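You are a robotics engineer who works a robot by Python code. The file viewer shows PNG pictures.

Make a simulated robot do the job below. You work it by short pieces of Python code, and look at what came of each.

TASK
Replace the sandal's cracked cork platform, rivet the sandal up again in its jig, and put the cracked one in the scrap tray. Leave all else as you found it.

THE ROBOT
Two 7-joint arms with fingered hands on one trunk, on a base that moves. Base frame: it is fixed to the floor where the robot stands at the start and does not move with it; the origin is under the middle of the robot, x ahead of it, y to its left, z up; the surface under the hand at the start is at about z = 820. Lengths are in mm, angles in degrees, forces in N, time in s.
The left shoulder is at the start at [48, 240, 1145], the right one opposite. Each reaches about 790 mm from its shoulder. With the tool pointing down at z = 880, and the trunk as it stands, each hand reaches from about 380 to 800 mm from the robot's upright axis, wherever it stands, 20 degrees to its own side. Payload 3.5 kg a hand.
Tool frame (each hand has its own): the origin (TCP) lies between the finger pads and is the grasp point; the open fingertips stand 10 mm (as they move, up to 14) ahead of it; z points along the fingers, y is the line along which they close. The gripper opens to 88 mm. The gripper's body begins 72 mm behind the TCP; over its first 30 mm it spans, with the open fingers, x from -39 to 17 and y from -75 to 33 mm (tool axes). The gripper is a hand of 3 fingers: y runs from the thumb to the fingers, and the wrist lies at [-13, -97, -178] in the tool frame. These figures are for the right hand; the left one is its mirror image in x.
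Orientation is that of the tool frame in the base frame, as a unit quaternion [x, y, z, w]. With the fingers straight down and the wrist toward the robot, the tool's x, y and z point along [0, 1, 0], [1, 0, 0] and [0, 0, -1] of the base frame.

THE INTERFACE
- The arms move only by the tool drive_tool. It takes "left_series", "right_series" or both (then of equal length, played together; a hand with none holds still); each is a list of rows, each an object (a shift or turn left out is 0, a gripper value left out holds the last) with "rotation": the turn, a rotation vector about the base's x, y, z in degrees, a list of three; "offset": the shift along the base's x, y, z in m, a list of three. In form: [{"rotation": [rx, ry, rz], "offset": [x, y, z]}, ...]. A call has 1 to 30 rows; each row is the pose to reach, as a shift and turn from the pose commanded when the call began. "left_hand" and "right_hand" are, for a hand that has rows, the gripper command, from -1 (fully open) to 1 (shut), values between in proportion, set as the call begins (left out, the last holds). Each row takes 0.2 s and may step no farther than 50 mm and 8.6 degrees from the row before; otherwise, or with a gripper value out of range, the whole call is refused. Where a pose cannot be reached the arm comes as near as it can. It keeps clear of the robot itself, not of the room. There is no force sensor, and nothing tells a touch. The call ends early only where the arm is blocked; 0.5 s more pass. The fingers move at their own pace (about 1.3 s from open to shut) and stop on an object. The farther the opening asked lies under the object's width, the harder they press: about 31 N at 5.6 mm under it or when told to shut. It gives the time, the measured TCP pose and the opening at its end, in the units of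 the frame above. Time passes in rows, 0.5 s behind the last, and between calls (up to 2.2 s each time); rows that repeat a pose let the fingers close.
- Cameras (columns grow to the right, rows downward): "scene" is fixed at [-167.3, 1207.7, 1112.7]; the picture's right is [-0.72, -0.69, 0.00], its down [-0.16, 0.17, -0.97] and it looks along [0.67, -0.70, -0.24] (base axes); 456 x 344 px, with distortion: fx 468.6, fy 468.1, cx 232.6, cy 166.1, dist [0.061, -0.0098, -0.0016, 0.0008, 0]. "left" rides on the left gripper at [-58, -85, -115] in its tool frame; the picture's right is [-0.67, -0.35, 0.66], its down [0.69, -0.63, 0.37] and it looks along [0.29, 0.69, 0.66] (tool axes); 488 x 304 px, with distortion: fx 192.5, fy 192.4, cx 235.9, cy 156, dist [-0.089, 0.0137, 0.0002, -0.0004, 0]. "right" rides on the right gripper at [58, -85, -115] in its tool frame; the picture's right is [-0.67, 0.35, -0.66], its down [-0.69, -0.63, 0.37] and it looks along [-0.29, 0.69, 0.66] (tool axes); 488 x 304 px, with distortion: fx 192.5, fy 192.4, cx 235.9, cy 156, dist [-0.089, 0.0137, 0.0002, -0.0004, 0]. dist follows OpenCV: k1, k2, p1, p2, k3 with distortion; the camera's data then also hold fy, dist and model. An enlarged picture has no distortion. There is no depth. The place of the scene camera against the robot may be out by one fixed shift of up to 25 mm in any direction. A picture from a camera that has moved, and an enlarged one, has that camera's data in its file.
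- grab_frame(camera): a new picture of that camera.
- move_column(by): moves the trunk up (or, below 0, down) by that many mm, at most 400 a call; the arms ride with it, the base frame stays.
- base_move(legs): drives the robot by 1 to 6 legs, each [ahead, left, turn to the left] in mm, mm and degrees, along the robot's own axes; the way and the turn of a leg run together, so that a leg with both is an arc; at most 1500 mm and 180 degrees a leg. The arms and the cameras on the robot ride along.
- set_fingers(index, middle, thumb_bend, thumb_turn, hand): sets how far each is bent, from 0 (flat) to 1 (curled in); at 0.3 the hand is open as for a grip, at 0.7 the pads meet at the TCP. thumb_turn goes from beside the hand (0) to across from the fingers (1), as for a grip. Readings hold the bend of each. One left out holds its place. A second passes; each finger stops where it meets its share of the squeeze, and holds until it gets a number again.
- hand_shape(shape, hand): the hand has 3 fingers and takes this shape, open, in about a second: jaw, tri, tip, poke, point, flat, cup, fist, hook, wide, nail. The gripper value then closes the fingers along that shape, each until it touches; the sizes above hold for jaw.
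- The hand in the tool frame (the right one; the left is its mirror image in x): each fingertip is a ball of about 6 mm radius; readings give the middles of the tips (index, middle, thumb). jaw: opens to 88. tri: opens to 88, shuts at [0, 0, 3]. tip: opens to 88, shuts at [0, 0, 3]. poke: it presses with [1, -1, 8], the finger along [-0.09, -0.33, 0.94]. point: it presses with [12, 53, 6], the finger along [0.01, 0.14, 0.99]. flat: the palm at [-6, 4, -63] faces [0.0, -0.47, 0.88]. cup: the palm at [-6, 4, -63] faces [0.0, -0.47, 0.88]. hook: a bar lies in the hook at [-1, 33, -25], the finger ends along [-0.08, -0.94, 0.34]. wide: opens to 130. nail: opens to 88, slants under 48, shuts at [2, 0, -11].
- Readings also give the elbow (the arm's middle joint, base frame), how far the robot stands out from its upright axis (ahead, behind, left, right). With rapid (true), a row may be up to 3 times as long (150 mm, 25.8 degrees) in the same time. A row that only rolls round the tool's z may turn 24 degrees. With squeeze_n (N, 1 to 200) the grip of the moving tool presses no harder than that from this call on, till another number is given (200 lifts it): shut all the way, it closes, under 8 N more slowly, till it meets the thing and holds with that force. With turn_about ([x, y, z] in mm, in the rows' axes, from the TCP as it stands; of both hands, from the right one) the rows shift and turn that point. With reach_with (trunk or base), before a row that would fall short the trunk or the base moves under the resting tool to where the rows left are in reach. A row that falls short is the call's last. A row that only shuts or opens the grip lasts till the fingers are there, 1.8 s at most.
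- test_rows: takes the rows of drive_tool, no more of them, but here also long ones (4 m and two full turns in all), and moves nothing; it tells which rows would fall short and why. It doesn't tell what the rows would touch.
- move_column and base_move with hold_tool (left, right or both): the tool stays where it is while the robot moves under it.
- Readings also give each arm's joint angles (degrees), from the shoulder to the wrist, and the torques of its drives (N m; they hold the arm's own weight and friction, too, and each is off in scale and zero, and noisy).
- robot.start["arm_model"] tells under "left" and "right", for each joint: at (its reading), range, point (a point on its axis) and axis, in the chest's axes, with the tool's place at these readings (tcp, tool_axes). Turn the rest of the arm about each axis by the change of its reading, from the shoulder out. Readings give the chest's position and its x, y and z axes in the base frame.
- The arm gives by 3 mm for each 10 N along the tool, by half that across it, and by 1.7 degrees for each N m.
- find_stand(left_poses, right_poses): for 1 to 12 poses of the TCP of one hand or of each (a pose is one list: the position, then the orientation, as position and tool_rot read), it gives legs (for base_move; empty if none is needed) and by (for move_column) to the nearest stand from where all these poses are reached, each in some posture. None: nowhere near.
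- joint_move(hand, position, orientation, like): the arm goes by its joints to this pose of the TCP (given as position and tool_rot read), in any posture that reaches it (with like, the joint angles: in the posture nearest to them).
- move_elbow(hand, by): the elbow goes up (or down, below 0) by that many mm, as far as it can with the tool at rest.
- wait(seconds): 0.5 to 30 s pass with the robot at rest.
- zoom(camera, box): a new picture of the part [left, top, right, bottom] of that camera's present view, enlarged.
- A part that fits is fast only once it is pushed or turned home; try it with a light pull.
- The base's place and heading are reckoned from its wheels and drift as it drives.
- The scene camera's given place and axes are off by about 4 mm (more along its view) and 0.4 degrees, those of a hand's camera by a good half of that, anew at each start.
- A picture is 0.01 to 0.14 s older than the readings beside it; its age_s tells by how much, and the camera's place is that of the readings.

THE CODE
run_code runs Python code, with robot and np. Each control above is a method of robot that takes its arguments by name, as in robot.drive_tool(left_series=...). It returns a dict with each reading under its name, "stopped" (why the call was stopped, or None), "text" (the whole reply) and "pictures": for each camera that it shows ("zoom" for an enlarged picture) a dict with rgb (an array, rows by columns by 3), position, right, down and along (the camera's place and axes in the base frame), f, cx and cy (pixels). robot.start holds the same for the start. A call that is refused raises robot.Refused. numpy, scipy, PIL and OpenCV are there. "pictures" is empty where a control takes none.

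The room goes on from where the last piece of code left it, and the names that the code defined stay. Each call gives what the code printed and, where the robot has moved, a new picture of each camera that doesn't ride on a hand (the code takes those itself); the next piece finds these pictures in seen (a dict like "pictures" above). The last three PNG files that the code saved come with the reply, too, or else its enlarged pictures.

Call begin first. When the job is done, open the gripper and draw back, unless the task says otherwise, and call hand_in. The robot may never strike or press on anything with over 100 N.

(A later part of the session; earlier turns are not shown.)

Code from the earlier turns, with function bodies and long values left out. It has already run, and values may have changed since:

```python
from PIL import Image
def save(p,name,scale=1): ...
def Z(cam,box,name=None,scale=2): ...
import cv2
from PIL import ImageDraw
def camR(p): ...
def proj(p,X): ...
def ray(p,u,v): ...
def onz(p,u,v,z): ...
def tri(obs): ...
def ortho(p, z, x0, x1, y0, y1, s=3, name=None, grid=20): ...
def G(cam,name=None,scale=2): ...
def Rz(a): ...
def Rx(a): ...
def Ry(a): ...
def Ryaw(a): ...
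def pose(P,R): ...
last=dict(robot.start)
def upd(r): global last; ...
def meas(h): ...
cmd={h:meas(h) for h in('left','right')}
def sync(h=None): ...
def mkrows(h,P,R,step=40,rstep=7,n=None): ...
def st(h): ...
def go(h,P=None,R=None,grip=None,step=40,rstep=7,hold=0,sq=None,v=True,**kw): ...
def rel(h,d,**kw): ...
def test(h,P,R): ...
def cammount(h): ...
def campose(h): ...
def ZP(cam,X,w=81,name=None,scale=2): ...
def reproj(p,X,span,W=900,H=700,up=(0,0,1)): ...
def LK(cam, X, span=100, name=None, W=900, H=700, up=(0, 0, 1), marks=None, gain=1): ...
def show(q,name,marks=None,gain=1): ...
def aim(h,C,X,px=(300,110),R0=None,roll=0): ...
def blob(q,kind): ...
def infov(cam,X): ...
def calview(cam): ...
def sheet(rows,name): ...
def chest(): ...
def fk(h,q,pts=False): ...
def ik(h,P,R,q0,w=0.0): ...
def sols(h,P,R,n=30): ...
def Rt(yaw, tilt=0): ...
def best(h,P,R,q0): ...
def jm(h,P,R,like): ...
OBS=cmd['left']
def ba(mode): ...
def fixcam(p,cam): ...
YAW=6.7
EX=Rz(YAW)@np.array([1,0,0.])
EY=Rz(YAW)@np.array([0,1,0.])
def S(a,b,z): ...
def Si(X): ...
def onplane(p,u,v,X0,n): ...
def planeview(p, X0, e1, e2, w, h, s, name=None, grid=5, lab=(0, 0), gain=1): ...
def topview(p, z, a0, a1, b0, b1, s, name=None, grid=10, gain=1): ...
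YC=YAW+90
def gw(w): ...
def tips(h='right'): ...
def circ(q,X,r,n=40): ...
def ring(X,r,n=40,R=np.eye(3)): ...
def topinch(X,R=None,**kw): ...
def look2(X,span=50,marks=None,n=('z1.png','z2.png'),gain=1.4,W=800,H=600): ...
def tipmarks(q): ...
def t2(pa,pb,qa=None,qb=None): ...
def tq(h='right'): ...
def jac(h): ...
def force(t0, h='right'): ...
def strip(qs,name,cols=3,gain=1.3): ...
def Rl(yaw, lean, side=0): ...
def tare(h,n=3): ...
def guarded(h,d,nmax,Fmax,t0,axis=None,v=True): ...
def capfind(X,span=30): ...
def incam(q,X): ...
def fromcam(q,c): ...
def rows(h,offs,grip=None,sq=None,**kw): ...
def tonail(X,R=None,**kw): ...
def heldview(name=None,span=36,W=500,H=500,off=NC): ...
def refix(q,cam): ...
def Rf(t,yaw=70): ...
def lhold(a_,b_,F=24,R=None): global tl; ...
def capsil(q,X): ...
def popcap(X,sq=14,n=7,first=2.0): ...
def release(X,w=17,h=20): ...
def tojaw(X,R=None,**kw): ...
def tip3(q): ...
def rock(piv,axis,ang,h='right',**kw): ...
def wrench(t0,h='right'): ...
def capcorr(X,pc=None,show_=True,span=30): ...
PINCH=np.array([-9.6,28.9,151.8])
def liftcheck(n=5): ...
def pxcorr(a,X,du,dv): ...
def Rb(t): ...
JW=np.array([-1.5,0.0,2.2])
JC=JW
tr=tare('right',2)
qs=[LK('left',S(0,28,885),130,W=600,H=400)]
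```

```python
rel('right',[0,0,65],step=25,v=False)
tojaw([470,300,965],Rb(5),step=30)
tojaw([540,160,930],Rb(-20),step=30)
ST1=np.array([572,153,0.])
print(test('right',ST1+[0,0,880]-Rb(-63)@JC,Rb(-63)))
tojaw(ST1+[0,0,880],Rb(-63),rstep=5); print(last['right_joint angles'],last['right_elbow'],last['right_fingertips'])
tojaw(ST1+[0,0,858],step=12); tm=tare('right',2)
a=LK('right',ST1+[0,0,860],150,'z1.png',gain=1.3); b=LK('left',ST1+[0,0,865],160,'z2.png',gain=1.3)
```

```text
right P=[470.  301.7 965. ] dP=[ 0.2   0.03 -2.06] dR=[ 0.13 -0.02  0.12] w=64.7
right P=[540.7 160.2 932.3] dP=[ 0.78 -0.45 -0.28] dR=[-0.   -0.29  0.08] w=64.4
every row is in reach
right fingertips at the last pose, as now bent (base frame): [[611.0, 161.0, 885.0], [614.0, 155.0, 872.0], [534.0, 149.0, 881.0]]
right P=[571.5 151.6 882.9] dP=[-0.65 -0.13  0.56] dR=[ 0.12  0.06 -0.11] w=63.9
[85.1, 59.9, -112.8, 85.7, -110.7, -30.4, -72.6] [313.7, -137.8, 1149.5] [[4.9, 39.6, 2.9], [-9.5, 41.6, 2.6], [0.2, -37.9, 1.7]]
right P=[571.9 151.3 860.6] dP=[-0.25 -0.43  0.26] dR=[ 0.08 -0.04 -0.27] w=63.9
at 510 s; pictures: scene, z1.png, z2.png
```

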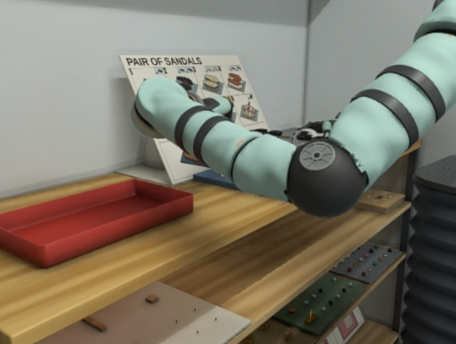

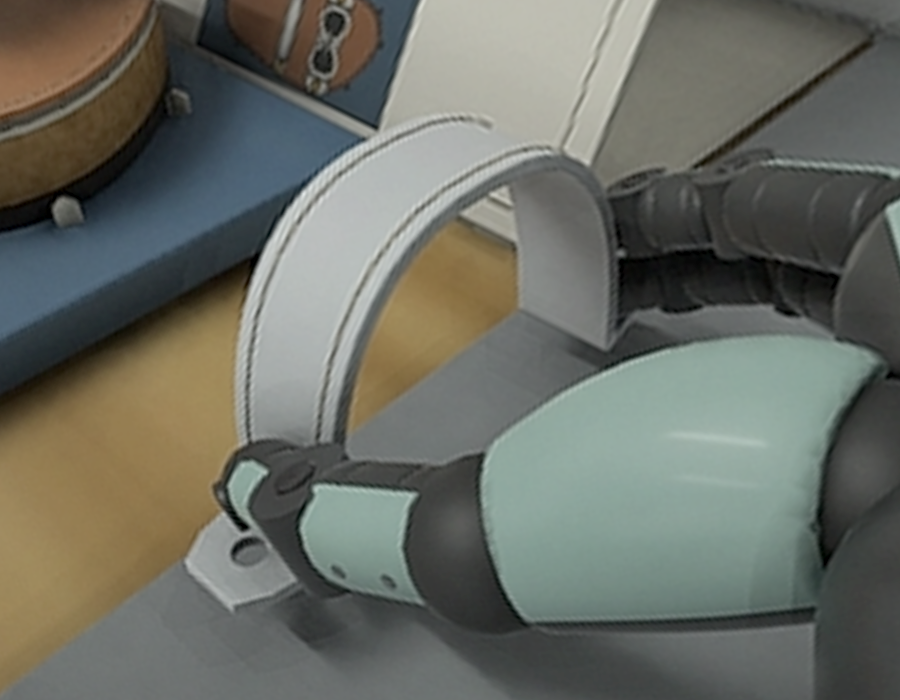

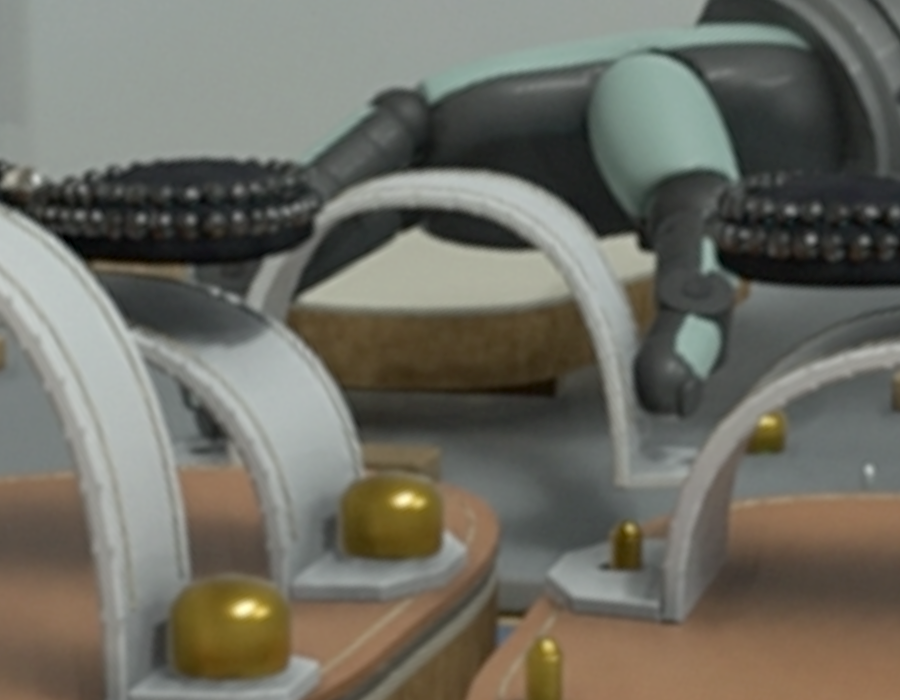

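```python
guarded('right',[0,0,-3],3,1.5,tm); guarded('right',[0,0,-1],7,1.5,tm)
qs=[LK('right',ST1+[0,0,850],150,W=600,H=450)]
go('right',grip=1,sq=1,hold=1,v=False); go('right',grip=-1,hold=3,v=False)
qs.append(LK('right',ST1+[0,0,850],150,W=600,H=450)); strip(qs,'s.png',2)
```

```text
[ 111.83 -249.73  857.34] dP [-0.15  1.17  1.46] F [-0.84 -0.73  0.93]
   [ 111.83 -249.73  854.34] dP [ 1.05 -0.23  1.36] F [-0.53 -0.5   0.85]
   [ 111.83 -249.73  851.34] dP [ 0.75 -0.13 -0.84] F [-0.41 -0.78  0.5 ]
   [ 111.83 -249.73  850.34] dP [-0.75 -0.33  1.16] F [-0.62 -0.52  0.73]
   [ 111.83 -249.73  849.34] dP [ 0.85 -0.13  0.26] F [-0.13 -0.66  0.65]
   [ 111.83 -249.73  848.34] dP [ 0.85 -1.33 -0.54] F [-0.51 -0.8   0.73]
   [ 111.83 -249.73  847.34] dP [ 0.35 -0.43  0.26] F [-0.05 -0.46  0.64]
   [ 111.83 -249.73  846.34] dP [ 0.85 -0.93  0.86] F [-0.45 -0.4   1.5 ]
at 522 s; pictures: scene, s.png
```

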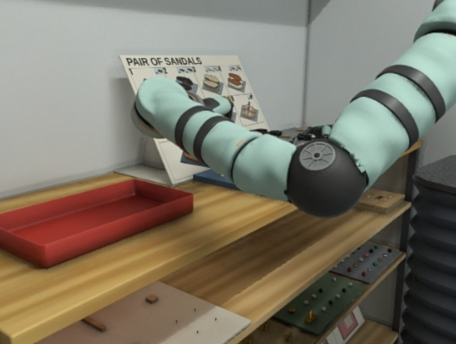

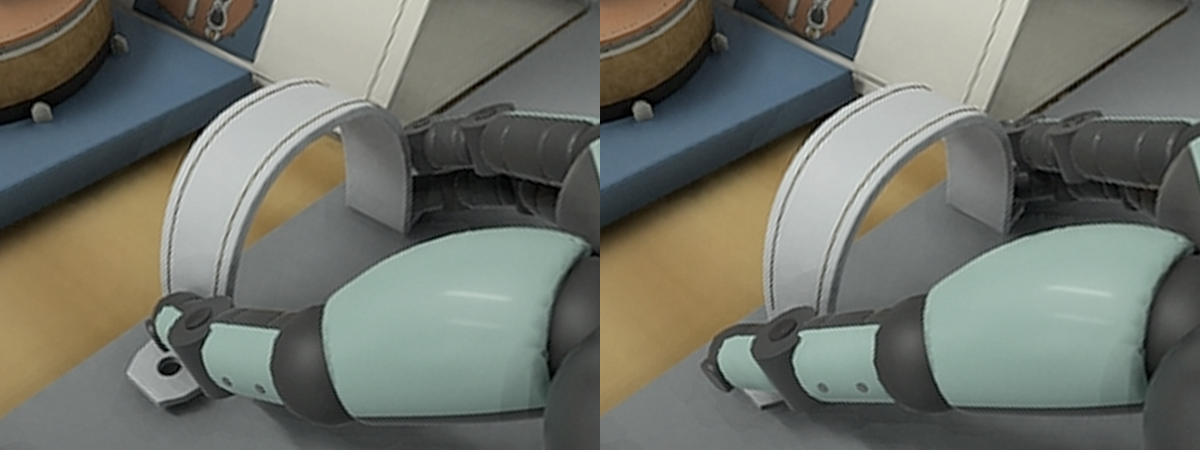

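```python
go('right',cmd['right'][0]-45*cmd['right'][1][:,2]+[0,0,8],step=12,v=False); rel('right',[0,0,90],v=False)
tojaw([480,200,1030],Rb(0)); a=LK('right',ST1+[0,5,850],160,'z1.png')
def toB():
    go('right',(430,250,1100),Ryaw(30),v=False); jm('right',np.array([430,250,1100.]),Ryaw(60),[95,59,-57,118,114,-79,46])
def toA():
    go('right',(430,250,1100),Ryaw(40),v=False); jm('right',np.array([430,280,1080.]),Ryaw(-20),[136,39,-98,114,-119,97,-90])
toB()
go('left',*OBS)
JC=np.array([-1.5,-0.7,3.0])
tojaw(S(-1,-62,980),Rt(YC,0),grip=gw(48),sq=10); tojaw(S(-1,-62,925)); tr=tare('right',2)
b=LK('left',S(0,-45,905),110,'z2.png',gain=1.4,marks=tips()); a=LK('right',S(0,-62,905),110,'z3.png',gain=1.4)
```

```text
right P=[ 480.   201.7 1031.8] dP=[ 0.18  0.21 -0.4 ] dR=[-0.41  0.06 -0.21] w=82.0
None right P=[ 430.5  251.3 1099.4] dP=[ 0.5  1.3 -0.6] dR=[-0.17 -0.19 -0.02] w=82.0 [95.2, 59.1, -58.3, 117.7, 113.9, -78.4, 45.8]
left P=[502.9 536.5 936.2] dP=[2.13 0.13 0.91] dR=[ 0.09  0.06 -0.06] w=0.1
right P=[436.9 326.1 982.8] dP=[ 0.29  0.57 -0.2 ] dR=[-0.01  0.11 -0.16] w=47.2
right P=[435.9 324.2 928.5] dP=[-0.71 -1.33  0.5 ] dR=[-0.01  0.11 -0.28] w=47.2
at 540 s; pictures: scene, z1.png, z2.png, z3.png
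```

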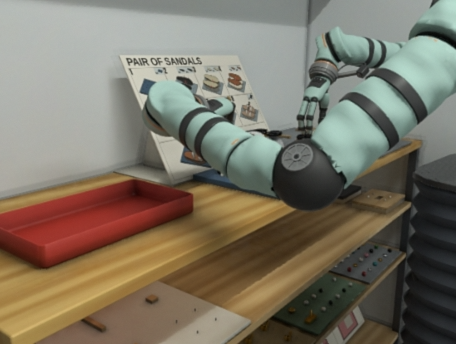

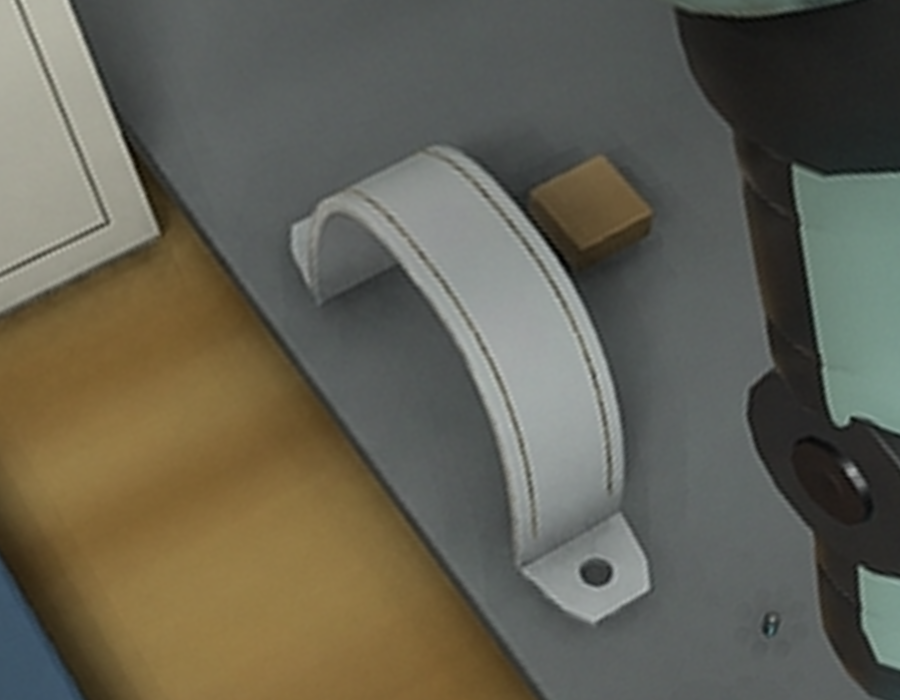

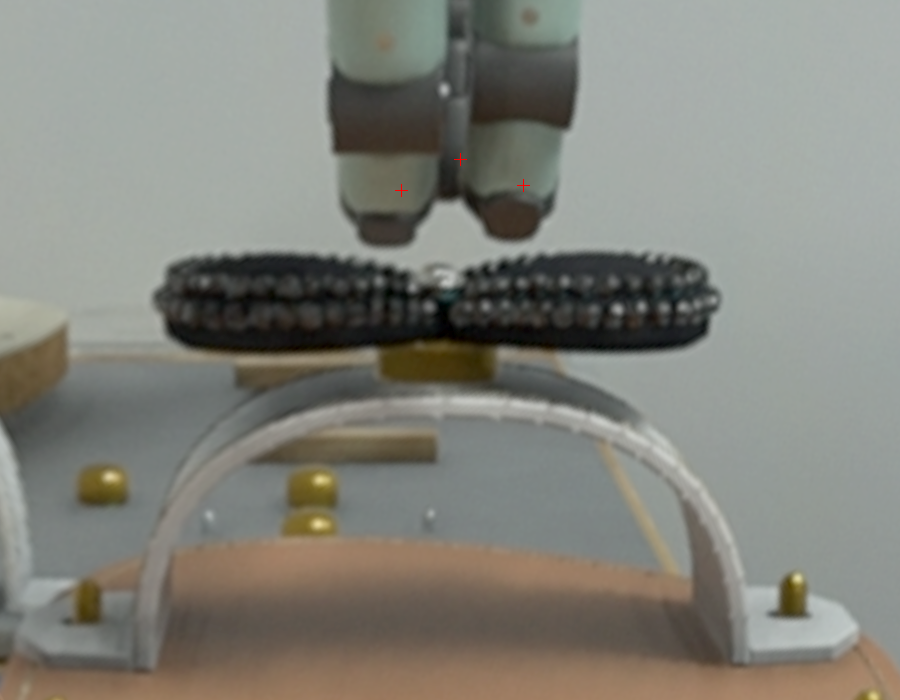

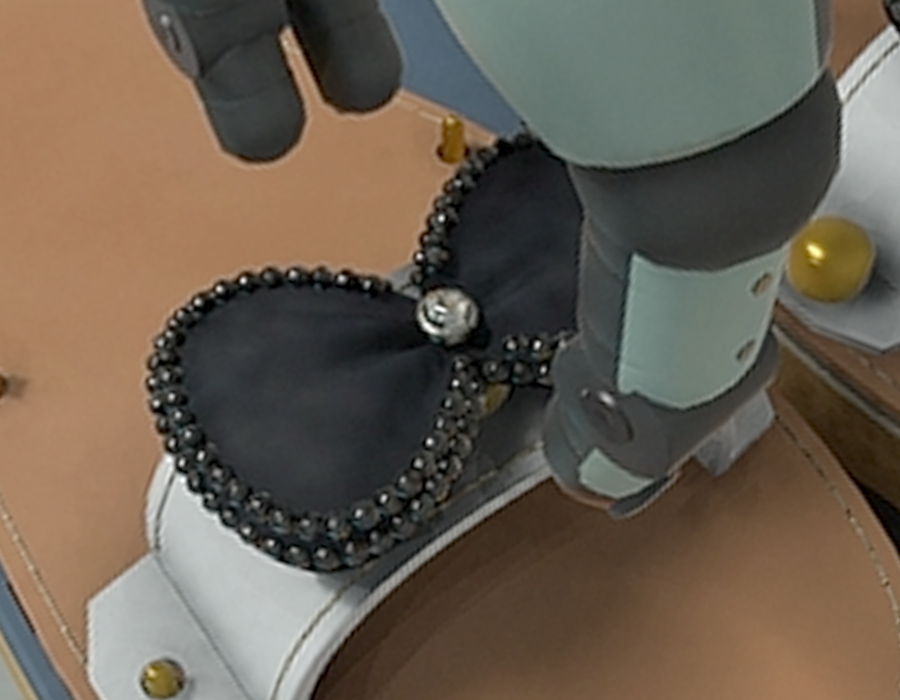

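```python
eg=Si(onplane(b,445,406,S(0,-45,0),EY)); m=Si(onplane(b,387,182,S(0,-32,0),EY)); i_=Si(onplane(b,512,180,S(0,-32,0),EY)); print(eg,m,i_)
Jw,e=t2((447,316),(440,277)); print(Si(Jw),e,Si(fromcam(a,PINCH)))
dz=(eg[2]-1.3)-(m[2]+i_[2])/2; da=eg[0]-(m[0]+i_[0])/2; db=Si(Jw)[1]-Si(fromcam(a,PINCH))[1]; print(da,db,dz)
rel('right',da*EX+db*EY+[0,0,dz+10],step=10,v=False); print(force(tr)); rel('right',[0,0,-10],step=5,v=False); print(force(tr))
go('right',grip=1,sq=3,hold=3,v=False); print(last['right_fingertips'],force(tr))
b=LK('left',S(0,-45,895),100,'z2.png',gain=1.4,H=500); a=LK('right',S(0,-62,900),100,'z1.png',gain=1.4,H=600)
```

```text
[  0.61 -45.   898.09] [  7.79 -32.   926.37] [ -6.76 -32.   926.57]
[  0.16 -61.94 912.07] 0.5691996805767418 [ -2.92 -63.35 926.25]
0.1028608303845906 1.4068534856651667 -29.680767127685954
[-0.26 -1.34  1.46]
[-0.01 -0.96  1.36]
[[4.5, 21.9, 4.4], [-9.5, 22.2, 3.6], [-0.4, -23.2, 1.3]] [ 0.18 -0.76  1.05]
at 543 s; pictures: scene, z2.png, z1.png
```

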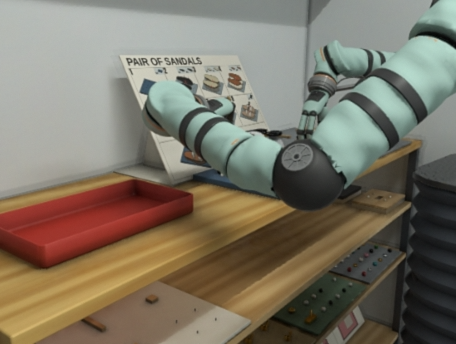

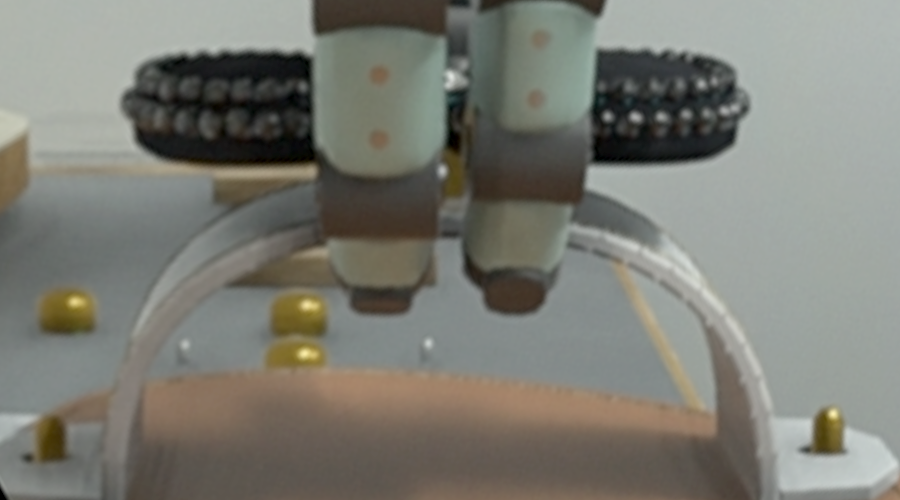

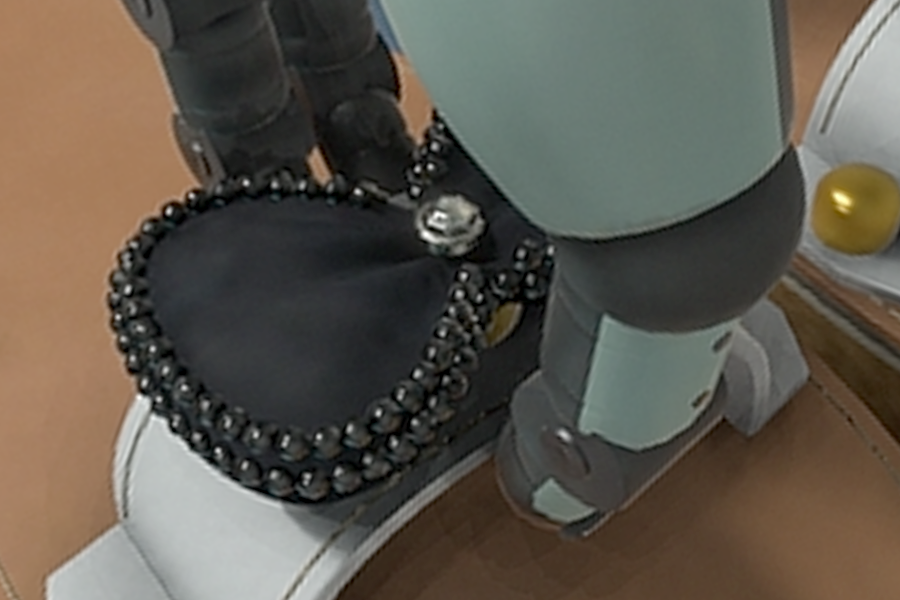

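```python
TS_GRIP=cmd['right']
qs=[]
for dz in(3,4,8):
    rel('right',[0,0,dz],grip=1,sq=4,step=4,v=False,hold=1); print(last['right_fingertips'],force(tr)); qs.append(LK('left',S(0,-55,895),125,W=800,H=400))
strip(qs,'s.png',1)
```

```text
[[4.9, 21.3, 2.4], [-9.0, 21.7, 3.1], [-0.4, -23.2, 1.3]] [ 0.25 -0.27  0.14]
[[4.9, 21.3, 2.4], [-8.6, 21.9, 2.9], [-0.4, -23.2, 1.3]] [ 0.22 -0.53  0.45]
[[4.9, 21.3, 2.4], [-8.6, 21.9, 2.9], [-0.4, -23.2, 1.3]] [ 0.1  -0.48  0.6 ]
at 545 s; pictures: scene, s.png
```

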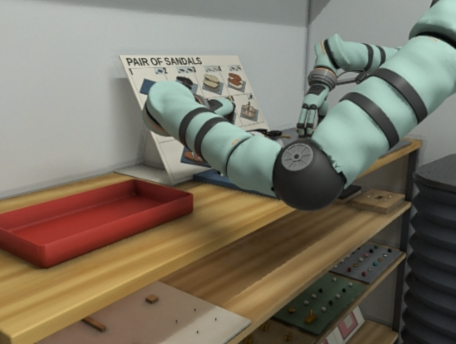

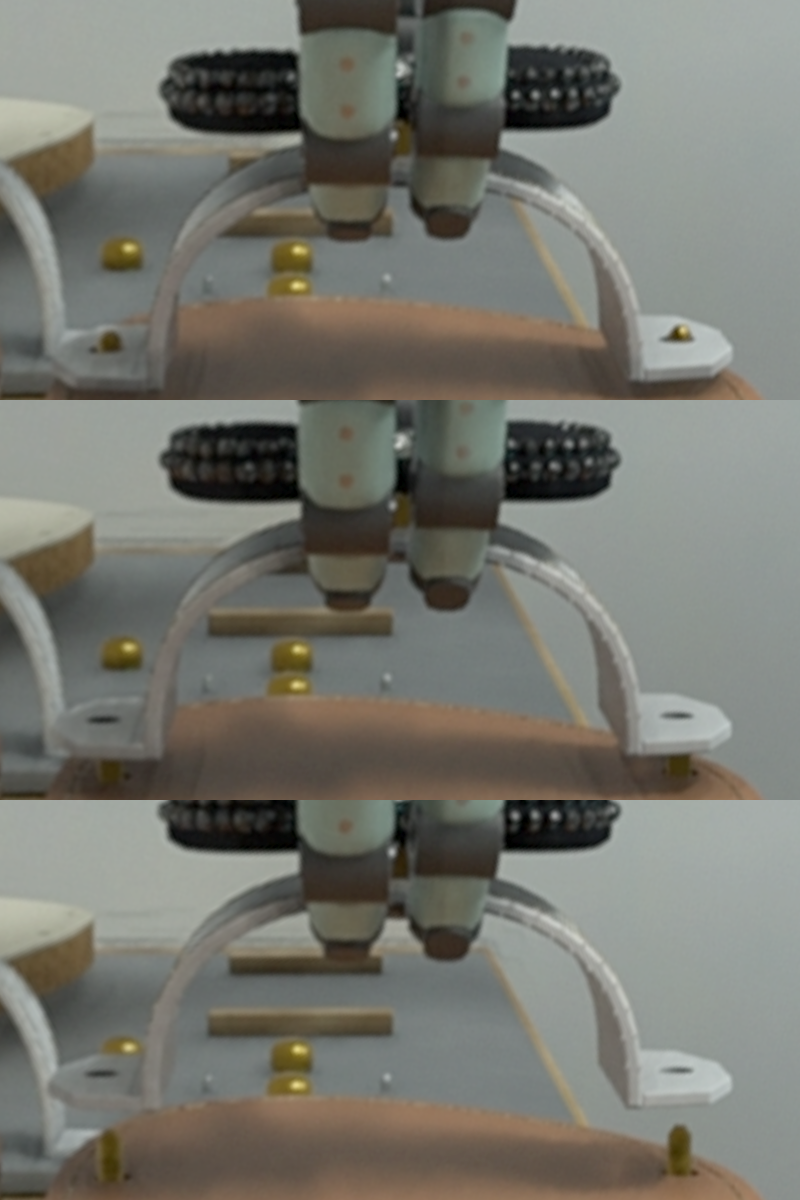

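```python
ST2=np.array([579,78,0.])
rel('right',[0,0,55],step=25,v=False)
tojaw([470,230,965],step=30); tojaw(ST2+[0,0,950],step=30); tojaw(ST2+[0,0,872],step=20); tm=tare('right',2); print(last['right_joint angles'],last['right_elbow'])
a=LK('right',ST2+[0,0,845],150,'z1.png',gain=1.3)
guarded('right',[0,0,-3],3,1.5,tm); guarded('right',[0,0,-1],7,1.3,tm)
go('right',grip=1,sq=1,hold=1,v=False); go('right',grip=gw(50),hold=3,v=False)
rel('right',[0,0,50],step=12)
a=LK('right',ST2+[0,20,845],180,'z2.png',gain=1.3)
```

```text
right P=[467.  230.1 967.1] dP=[-1.43 -0.42 -0.9 ] dR=[ 0.11  0.12 -0.28] w=32.3
right P=[576.8  77.6 953.5] dP=[-0.63 -0.92  0.5 ] dR=[-0.01  0.11 -0.16] w=32.7
right P=[579.1  78.4 874.7] dP=[ 1.67 -0.12 -0.3 ] dR=[-0.11 -0.01 -0.16] w=31.8
[66.7, 45.4, -48.8, 58.4, 135.0, -95.9, -49.5] [323.7, -94.7, 1071.4]
   [ 108.54 -323.06  872.  ] dP [ 1.07  0.18 -0.3 ] F [-0.45 -0.43  1.12]
   [ 108.54 -323.06  869.  ] dP [ 1.37 -0.42 -0.6 ] F [-0.19  0.05  0.64]
   [ 108.54 -323.06  866.  ] dP [-0.63  0.98 -0.1 ] F [0.2  0.22 0.25]
   [ 108.54 -323.06  865.  ] dP [-0.73  0.38  0.5 ] F [-0.63 -0.45  1.31]
right P=[577.1  78.  915.3] dP=[-0.33 -0.52  0.3 ] dR=[-0.11 -0.12 -0.16] w=49.5
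at 557 s; pictures: scene, z1.png, z2.png
```

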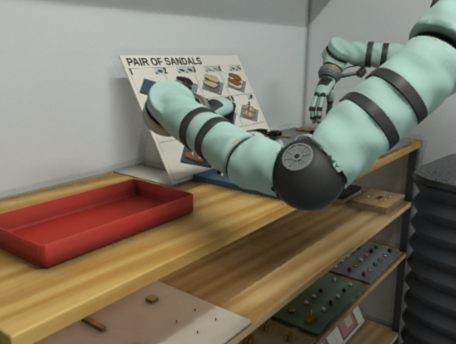

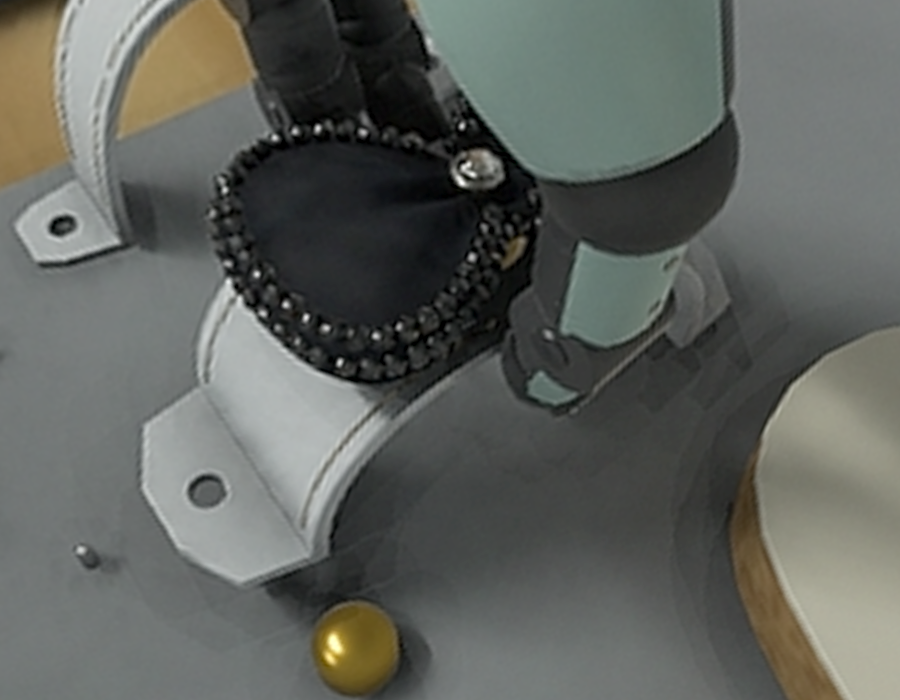

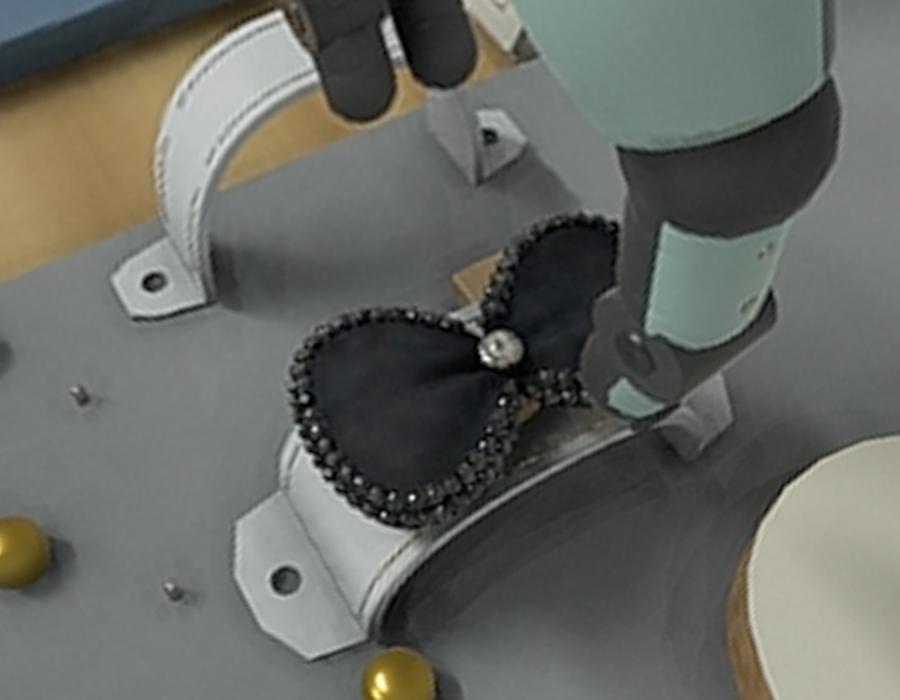

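```python
rel('right',[0,0,60],v=False); tojaw([470,250,1010],Ryaw(50),grip=-1)
go('right',S(75,-45,1010),Ryaw(YAW)); print(last['right_joint angles'])
def mosaic(cam,z,pts,span,a0,a1,b0,b1,s,frame=None):
    # top view stitched from several enlarged pictures; rows: a falling, columns: b falling
    fr=frame or S
    A_,B_=np.meshgrid(a1-(np.arange(int((a1-a0)*s))+.5)/s,b1-(np.arange(int((b1-b0)*s))+.5)/s,indexing='ij')
    o=fr(0,0,z); ea=fr(1,0,z)-o; eb=fr(0,1,z)-o; X=o+A_[...,None]*ea+B_[...,None]*eb
    out=np.zeros(X.shape,np.uint8); bestd=np.full(X.shape[:2],1e9)
    for pa,pb in pts:
        q=LK(cam,fr(pa,pb,z),span,W=100,H=100,up=(0,0.01,1)); p=q['src']; uv=proj(p,X).astype(np.float32); h,w=p['rgb'].shape[:2]
        ok=(uv[...,0]>1)&(uv[...,0]<w-2)&(uv[...,1]>1)&(uv[...,1]<h-2); dd=np.where(ok,np.hypot(A_-pa,B_-pb),1e9)
        im=cv2.remap(p['rgb'].astype(np.uint8),uv[...,0],uv[...,1],cv2.INTER_CUBIC); m=dd<bestd; out[m]=im[m]; bestd[m]=dd[m]
    return out
def gridsave(im,name,a1,b1,s,g=10,lines=None):
    I=Image.fromarray(im); d=ImageDraw.Draw(I,'RGBA')
    for v in np.arange(np.floor(a1/g)*g,a1-im.shape[0]/s,-g): d.line([(0,(a1-v)*s),(I.width,(a1-v)*s)],fill=(255,255,0,45)); d.text((1,(a1-v)*s),'%d'%v,fill=(255,0,0))
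    for v in np.arange(np.floor(b1/g)*g,b1-im.shape[1]/s,-g): d.line([((b1-v)*s,0),((b1-v)*s,I.height)],fill=(255,255,0,45)); d.text(((b1-v)*s,1),'%d'%v,fill=(255,0,0))
    for L_ in lines or []: d.line([((b1-p[1])*s,(a1-p[0])*s) for p in L_],fill=(0,255,255,255))
    I.save(name)
pts=[(x,y) for x in(-30,30) for y in(-95,-35,25,85)]
im=mosaic('right',865.5,pts,75,-65,85,-135,120,5); gridsave(im,'z1.png',85,120,5); IM0=im
print(Si(campose('right')['position']))
```

```text
right P=[ 469.5  251.7 1013.5] dP=[0.2 0.2 0.5] dR=[-0.08 -0.22 -0.24] w=81.6
right P=[ 512.4  351.5 1010.2] dP=[0.72 0.74 0.2 ] dR=[ 0.01 -0.16 -0.38] w=81.6
[102.2, 28.4, -77.2, 95.2, 89.4, -98.0, 115.3]
[ -10.18   13.93 1125.35]
at 567 s; pictures: scene, z1.png
```

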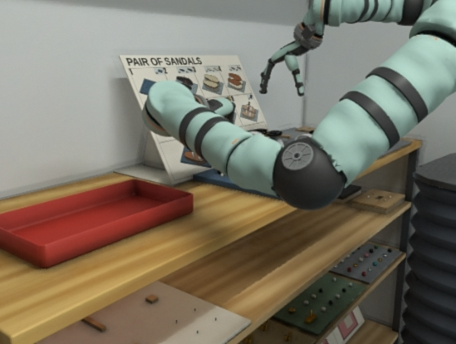

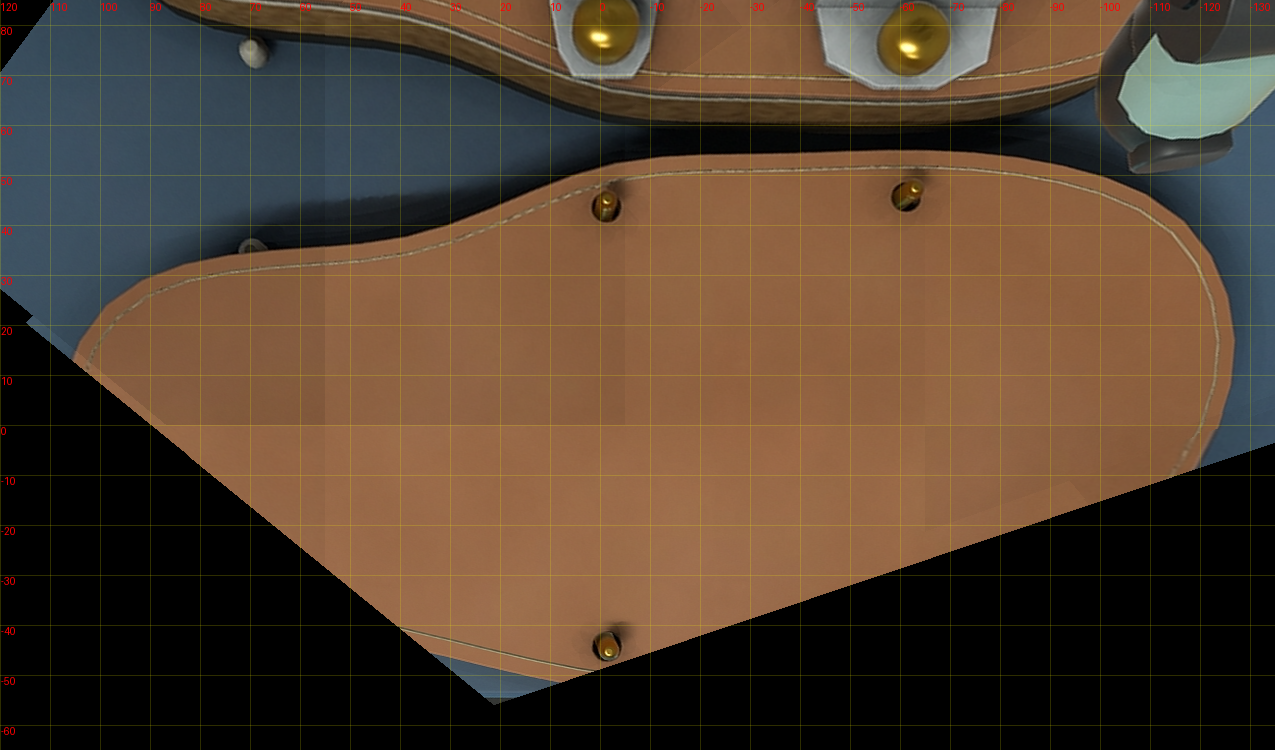

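```python
import inspect
s=G('scene','s.png',2); r=G('right','r.png',2); l=G('left','l.png',2)
print(last.keys() if isinstance(last,dict) else last)
```

```text
dict_keys(['stopped', 'text', 'time', 'left_position', 'left_tool_rot', 'left_gripper_width', 'left_shape', 'left_bend', 'left_fingertips', 'left_joint angles', 'left_joint torques', 'left_elbow', 'right_position', 'right_tool_rot', 'right_gripper_width', 'right_shape', 'right_bend', 'right_fingertips', 'right_joint angles', 'right_joint torques', 'right_elbow', 'trunk travel left (down, up)', 'robot x, y, heading', 'stands out', 'chest position', 'chest axes', 'pictures', 'arm_model', "left joints allow a turn about the tool's z of", "right joints allow a turn about the tool's z of"])
at 570 s; pictures: s.png, r.png, l.png
```

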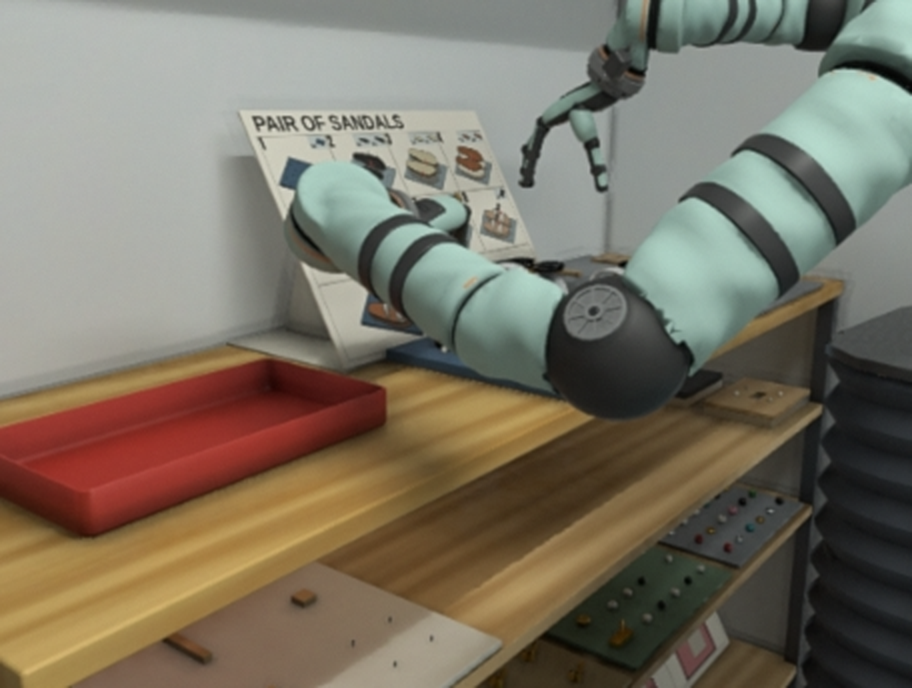

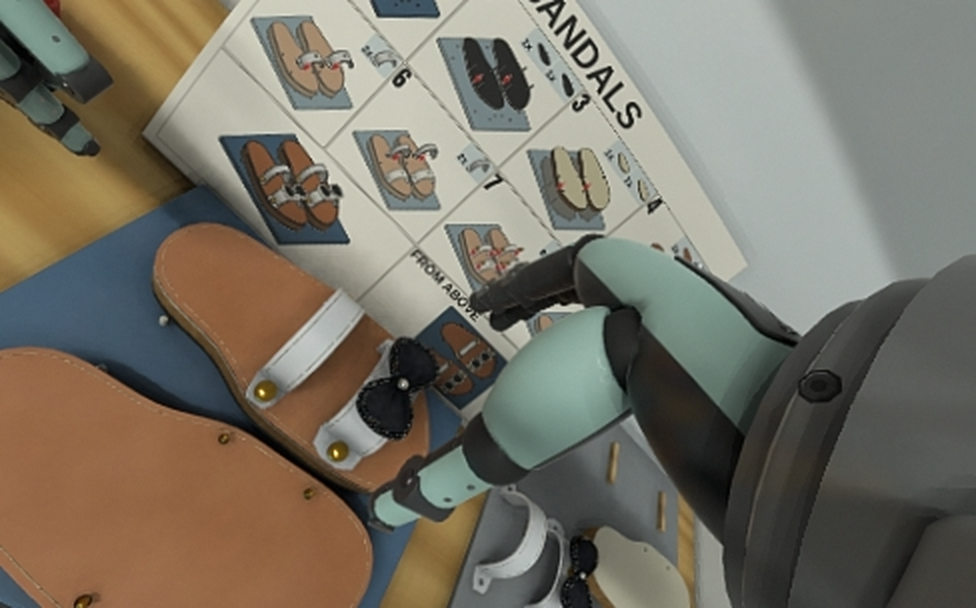

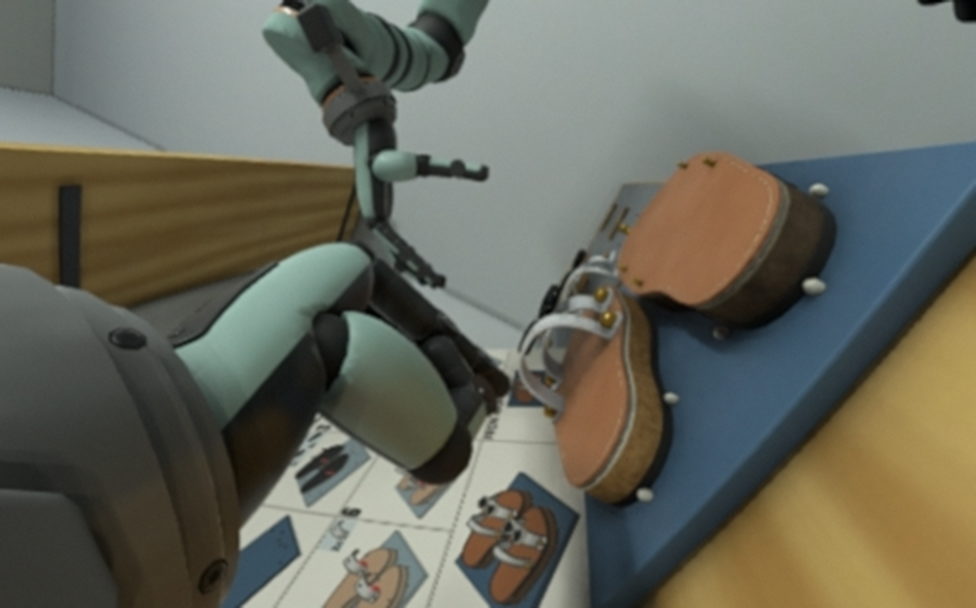

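```python
q=LK('left',S(0,70,855),130,'z1.png',W=1100,H=700,gain=1.5)
q2=LK('right',S(0,-10,865),280,'z2.png',W=1100,H=800,gain=1.2)
```

```text
at 573 s; pictures: z1.png, z2.png
```

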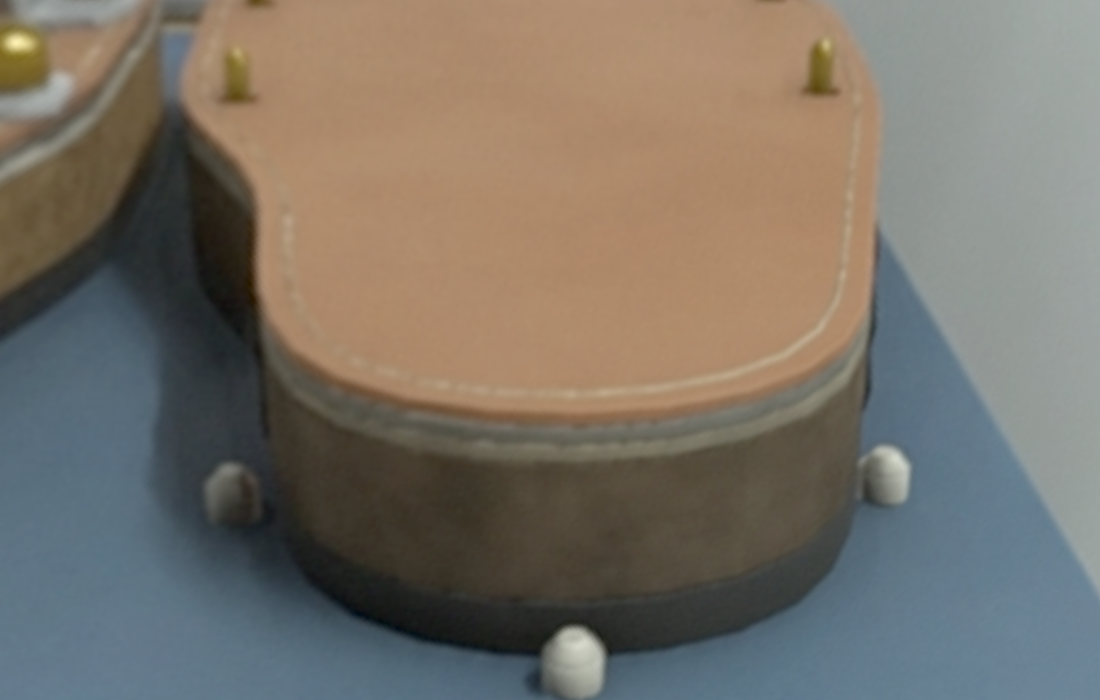

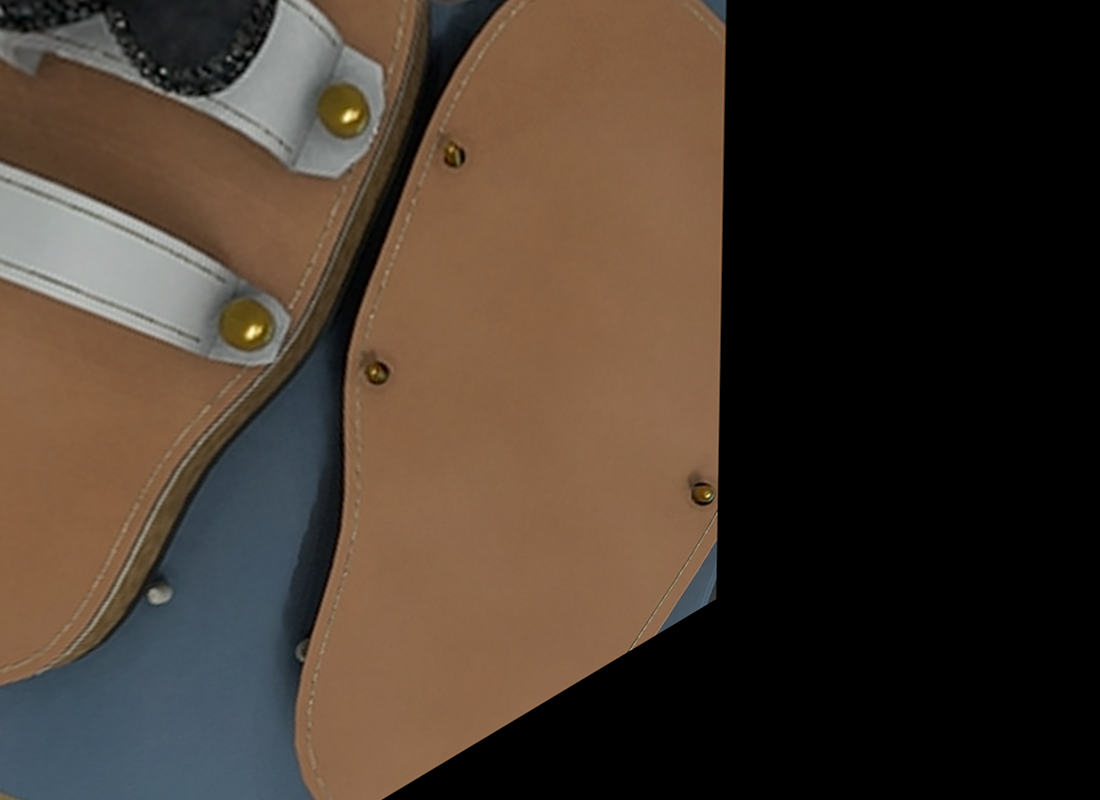

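```python
R0=Ryaw(6.7)
print(test('right',S(-3,47,930),R0))
go('right',S(-3,47,960),R0)
r=G('right','r.png',2)
topview(r,865.5,-70,90,-140,120,4,'t.png',grid=10,gain=1.2)
print(tips())
```

```text
every row is in reach
right fingertips at the last pose, as now bent (base frame): [[471.0, 444.0, 927.0], [474.0, 430.0, 926.0], [374.0, 427.0, 929.0]]
right P=[423.7 433.5 959.4] dP=[ 0.22  0.46 -0.6 ] dR=[ 0.01 -0.16 -0.21] w=81.6
[array([470.87, 443.59, 956.93]), array([474.97, 430.57, 955.04]), array([373.84, 427.73, 957.66])]
at 577 s; pictures: scene, r.png, t.png
```

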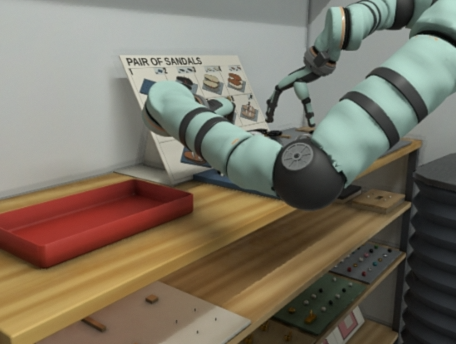

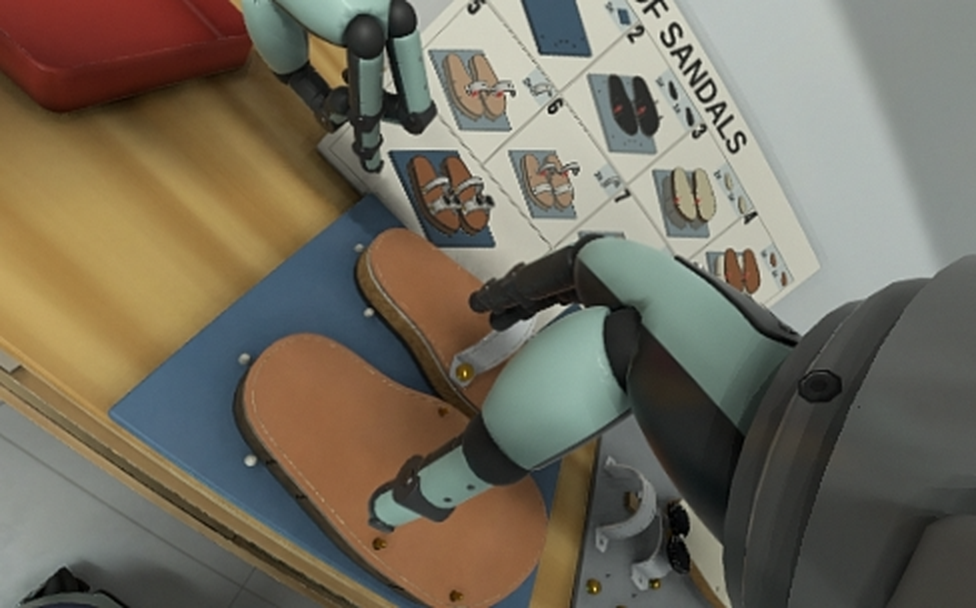

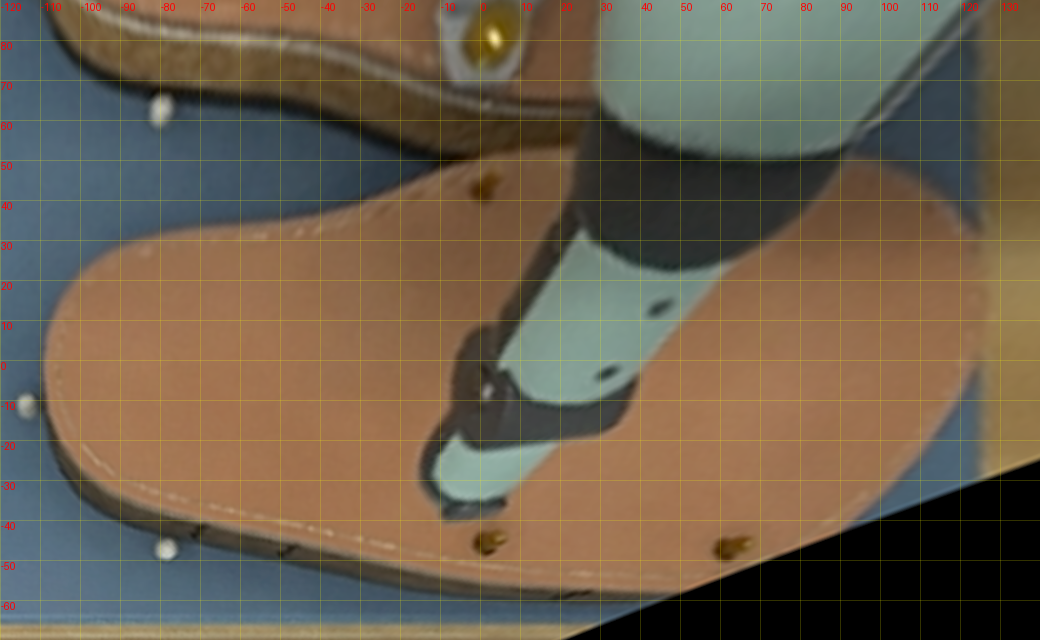

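```python
go('right',S(-4.5,52,880),R0)
print([Si(t).round(1) for t in tips()])
a,b=look2(S(-4.5,52,866),120,W=1100,H=650)
print(last['right_joint angles'], last['right_elbow'])
```

```text
right P=[421.4 440.5 880.3] dP=[-0.01  2.67  0.3 ] dR=[-0.08 -0.09 -0.21] w=81.6
[array([ 43.8,  59.2, 877.8]), array([ 46.4,  45.8, 875.9]), array([-54.4,  54.7, 878.6])]
[97.5, 6.8, -89.4, 90.4, 78.6, -98.1, 135.4] [360.6, 140.4, 1139.7]
at 581 s; pictures: scene, z1.png, z2.png
```

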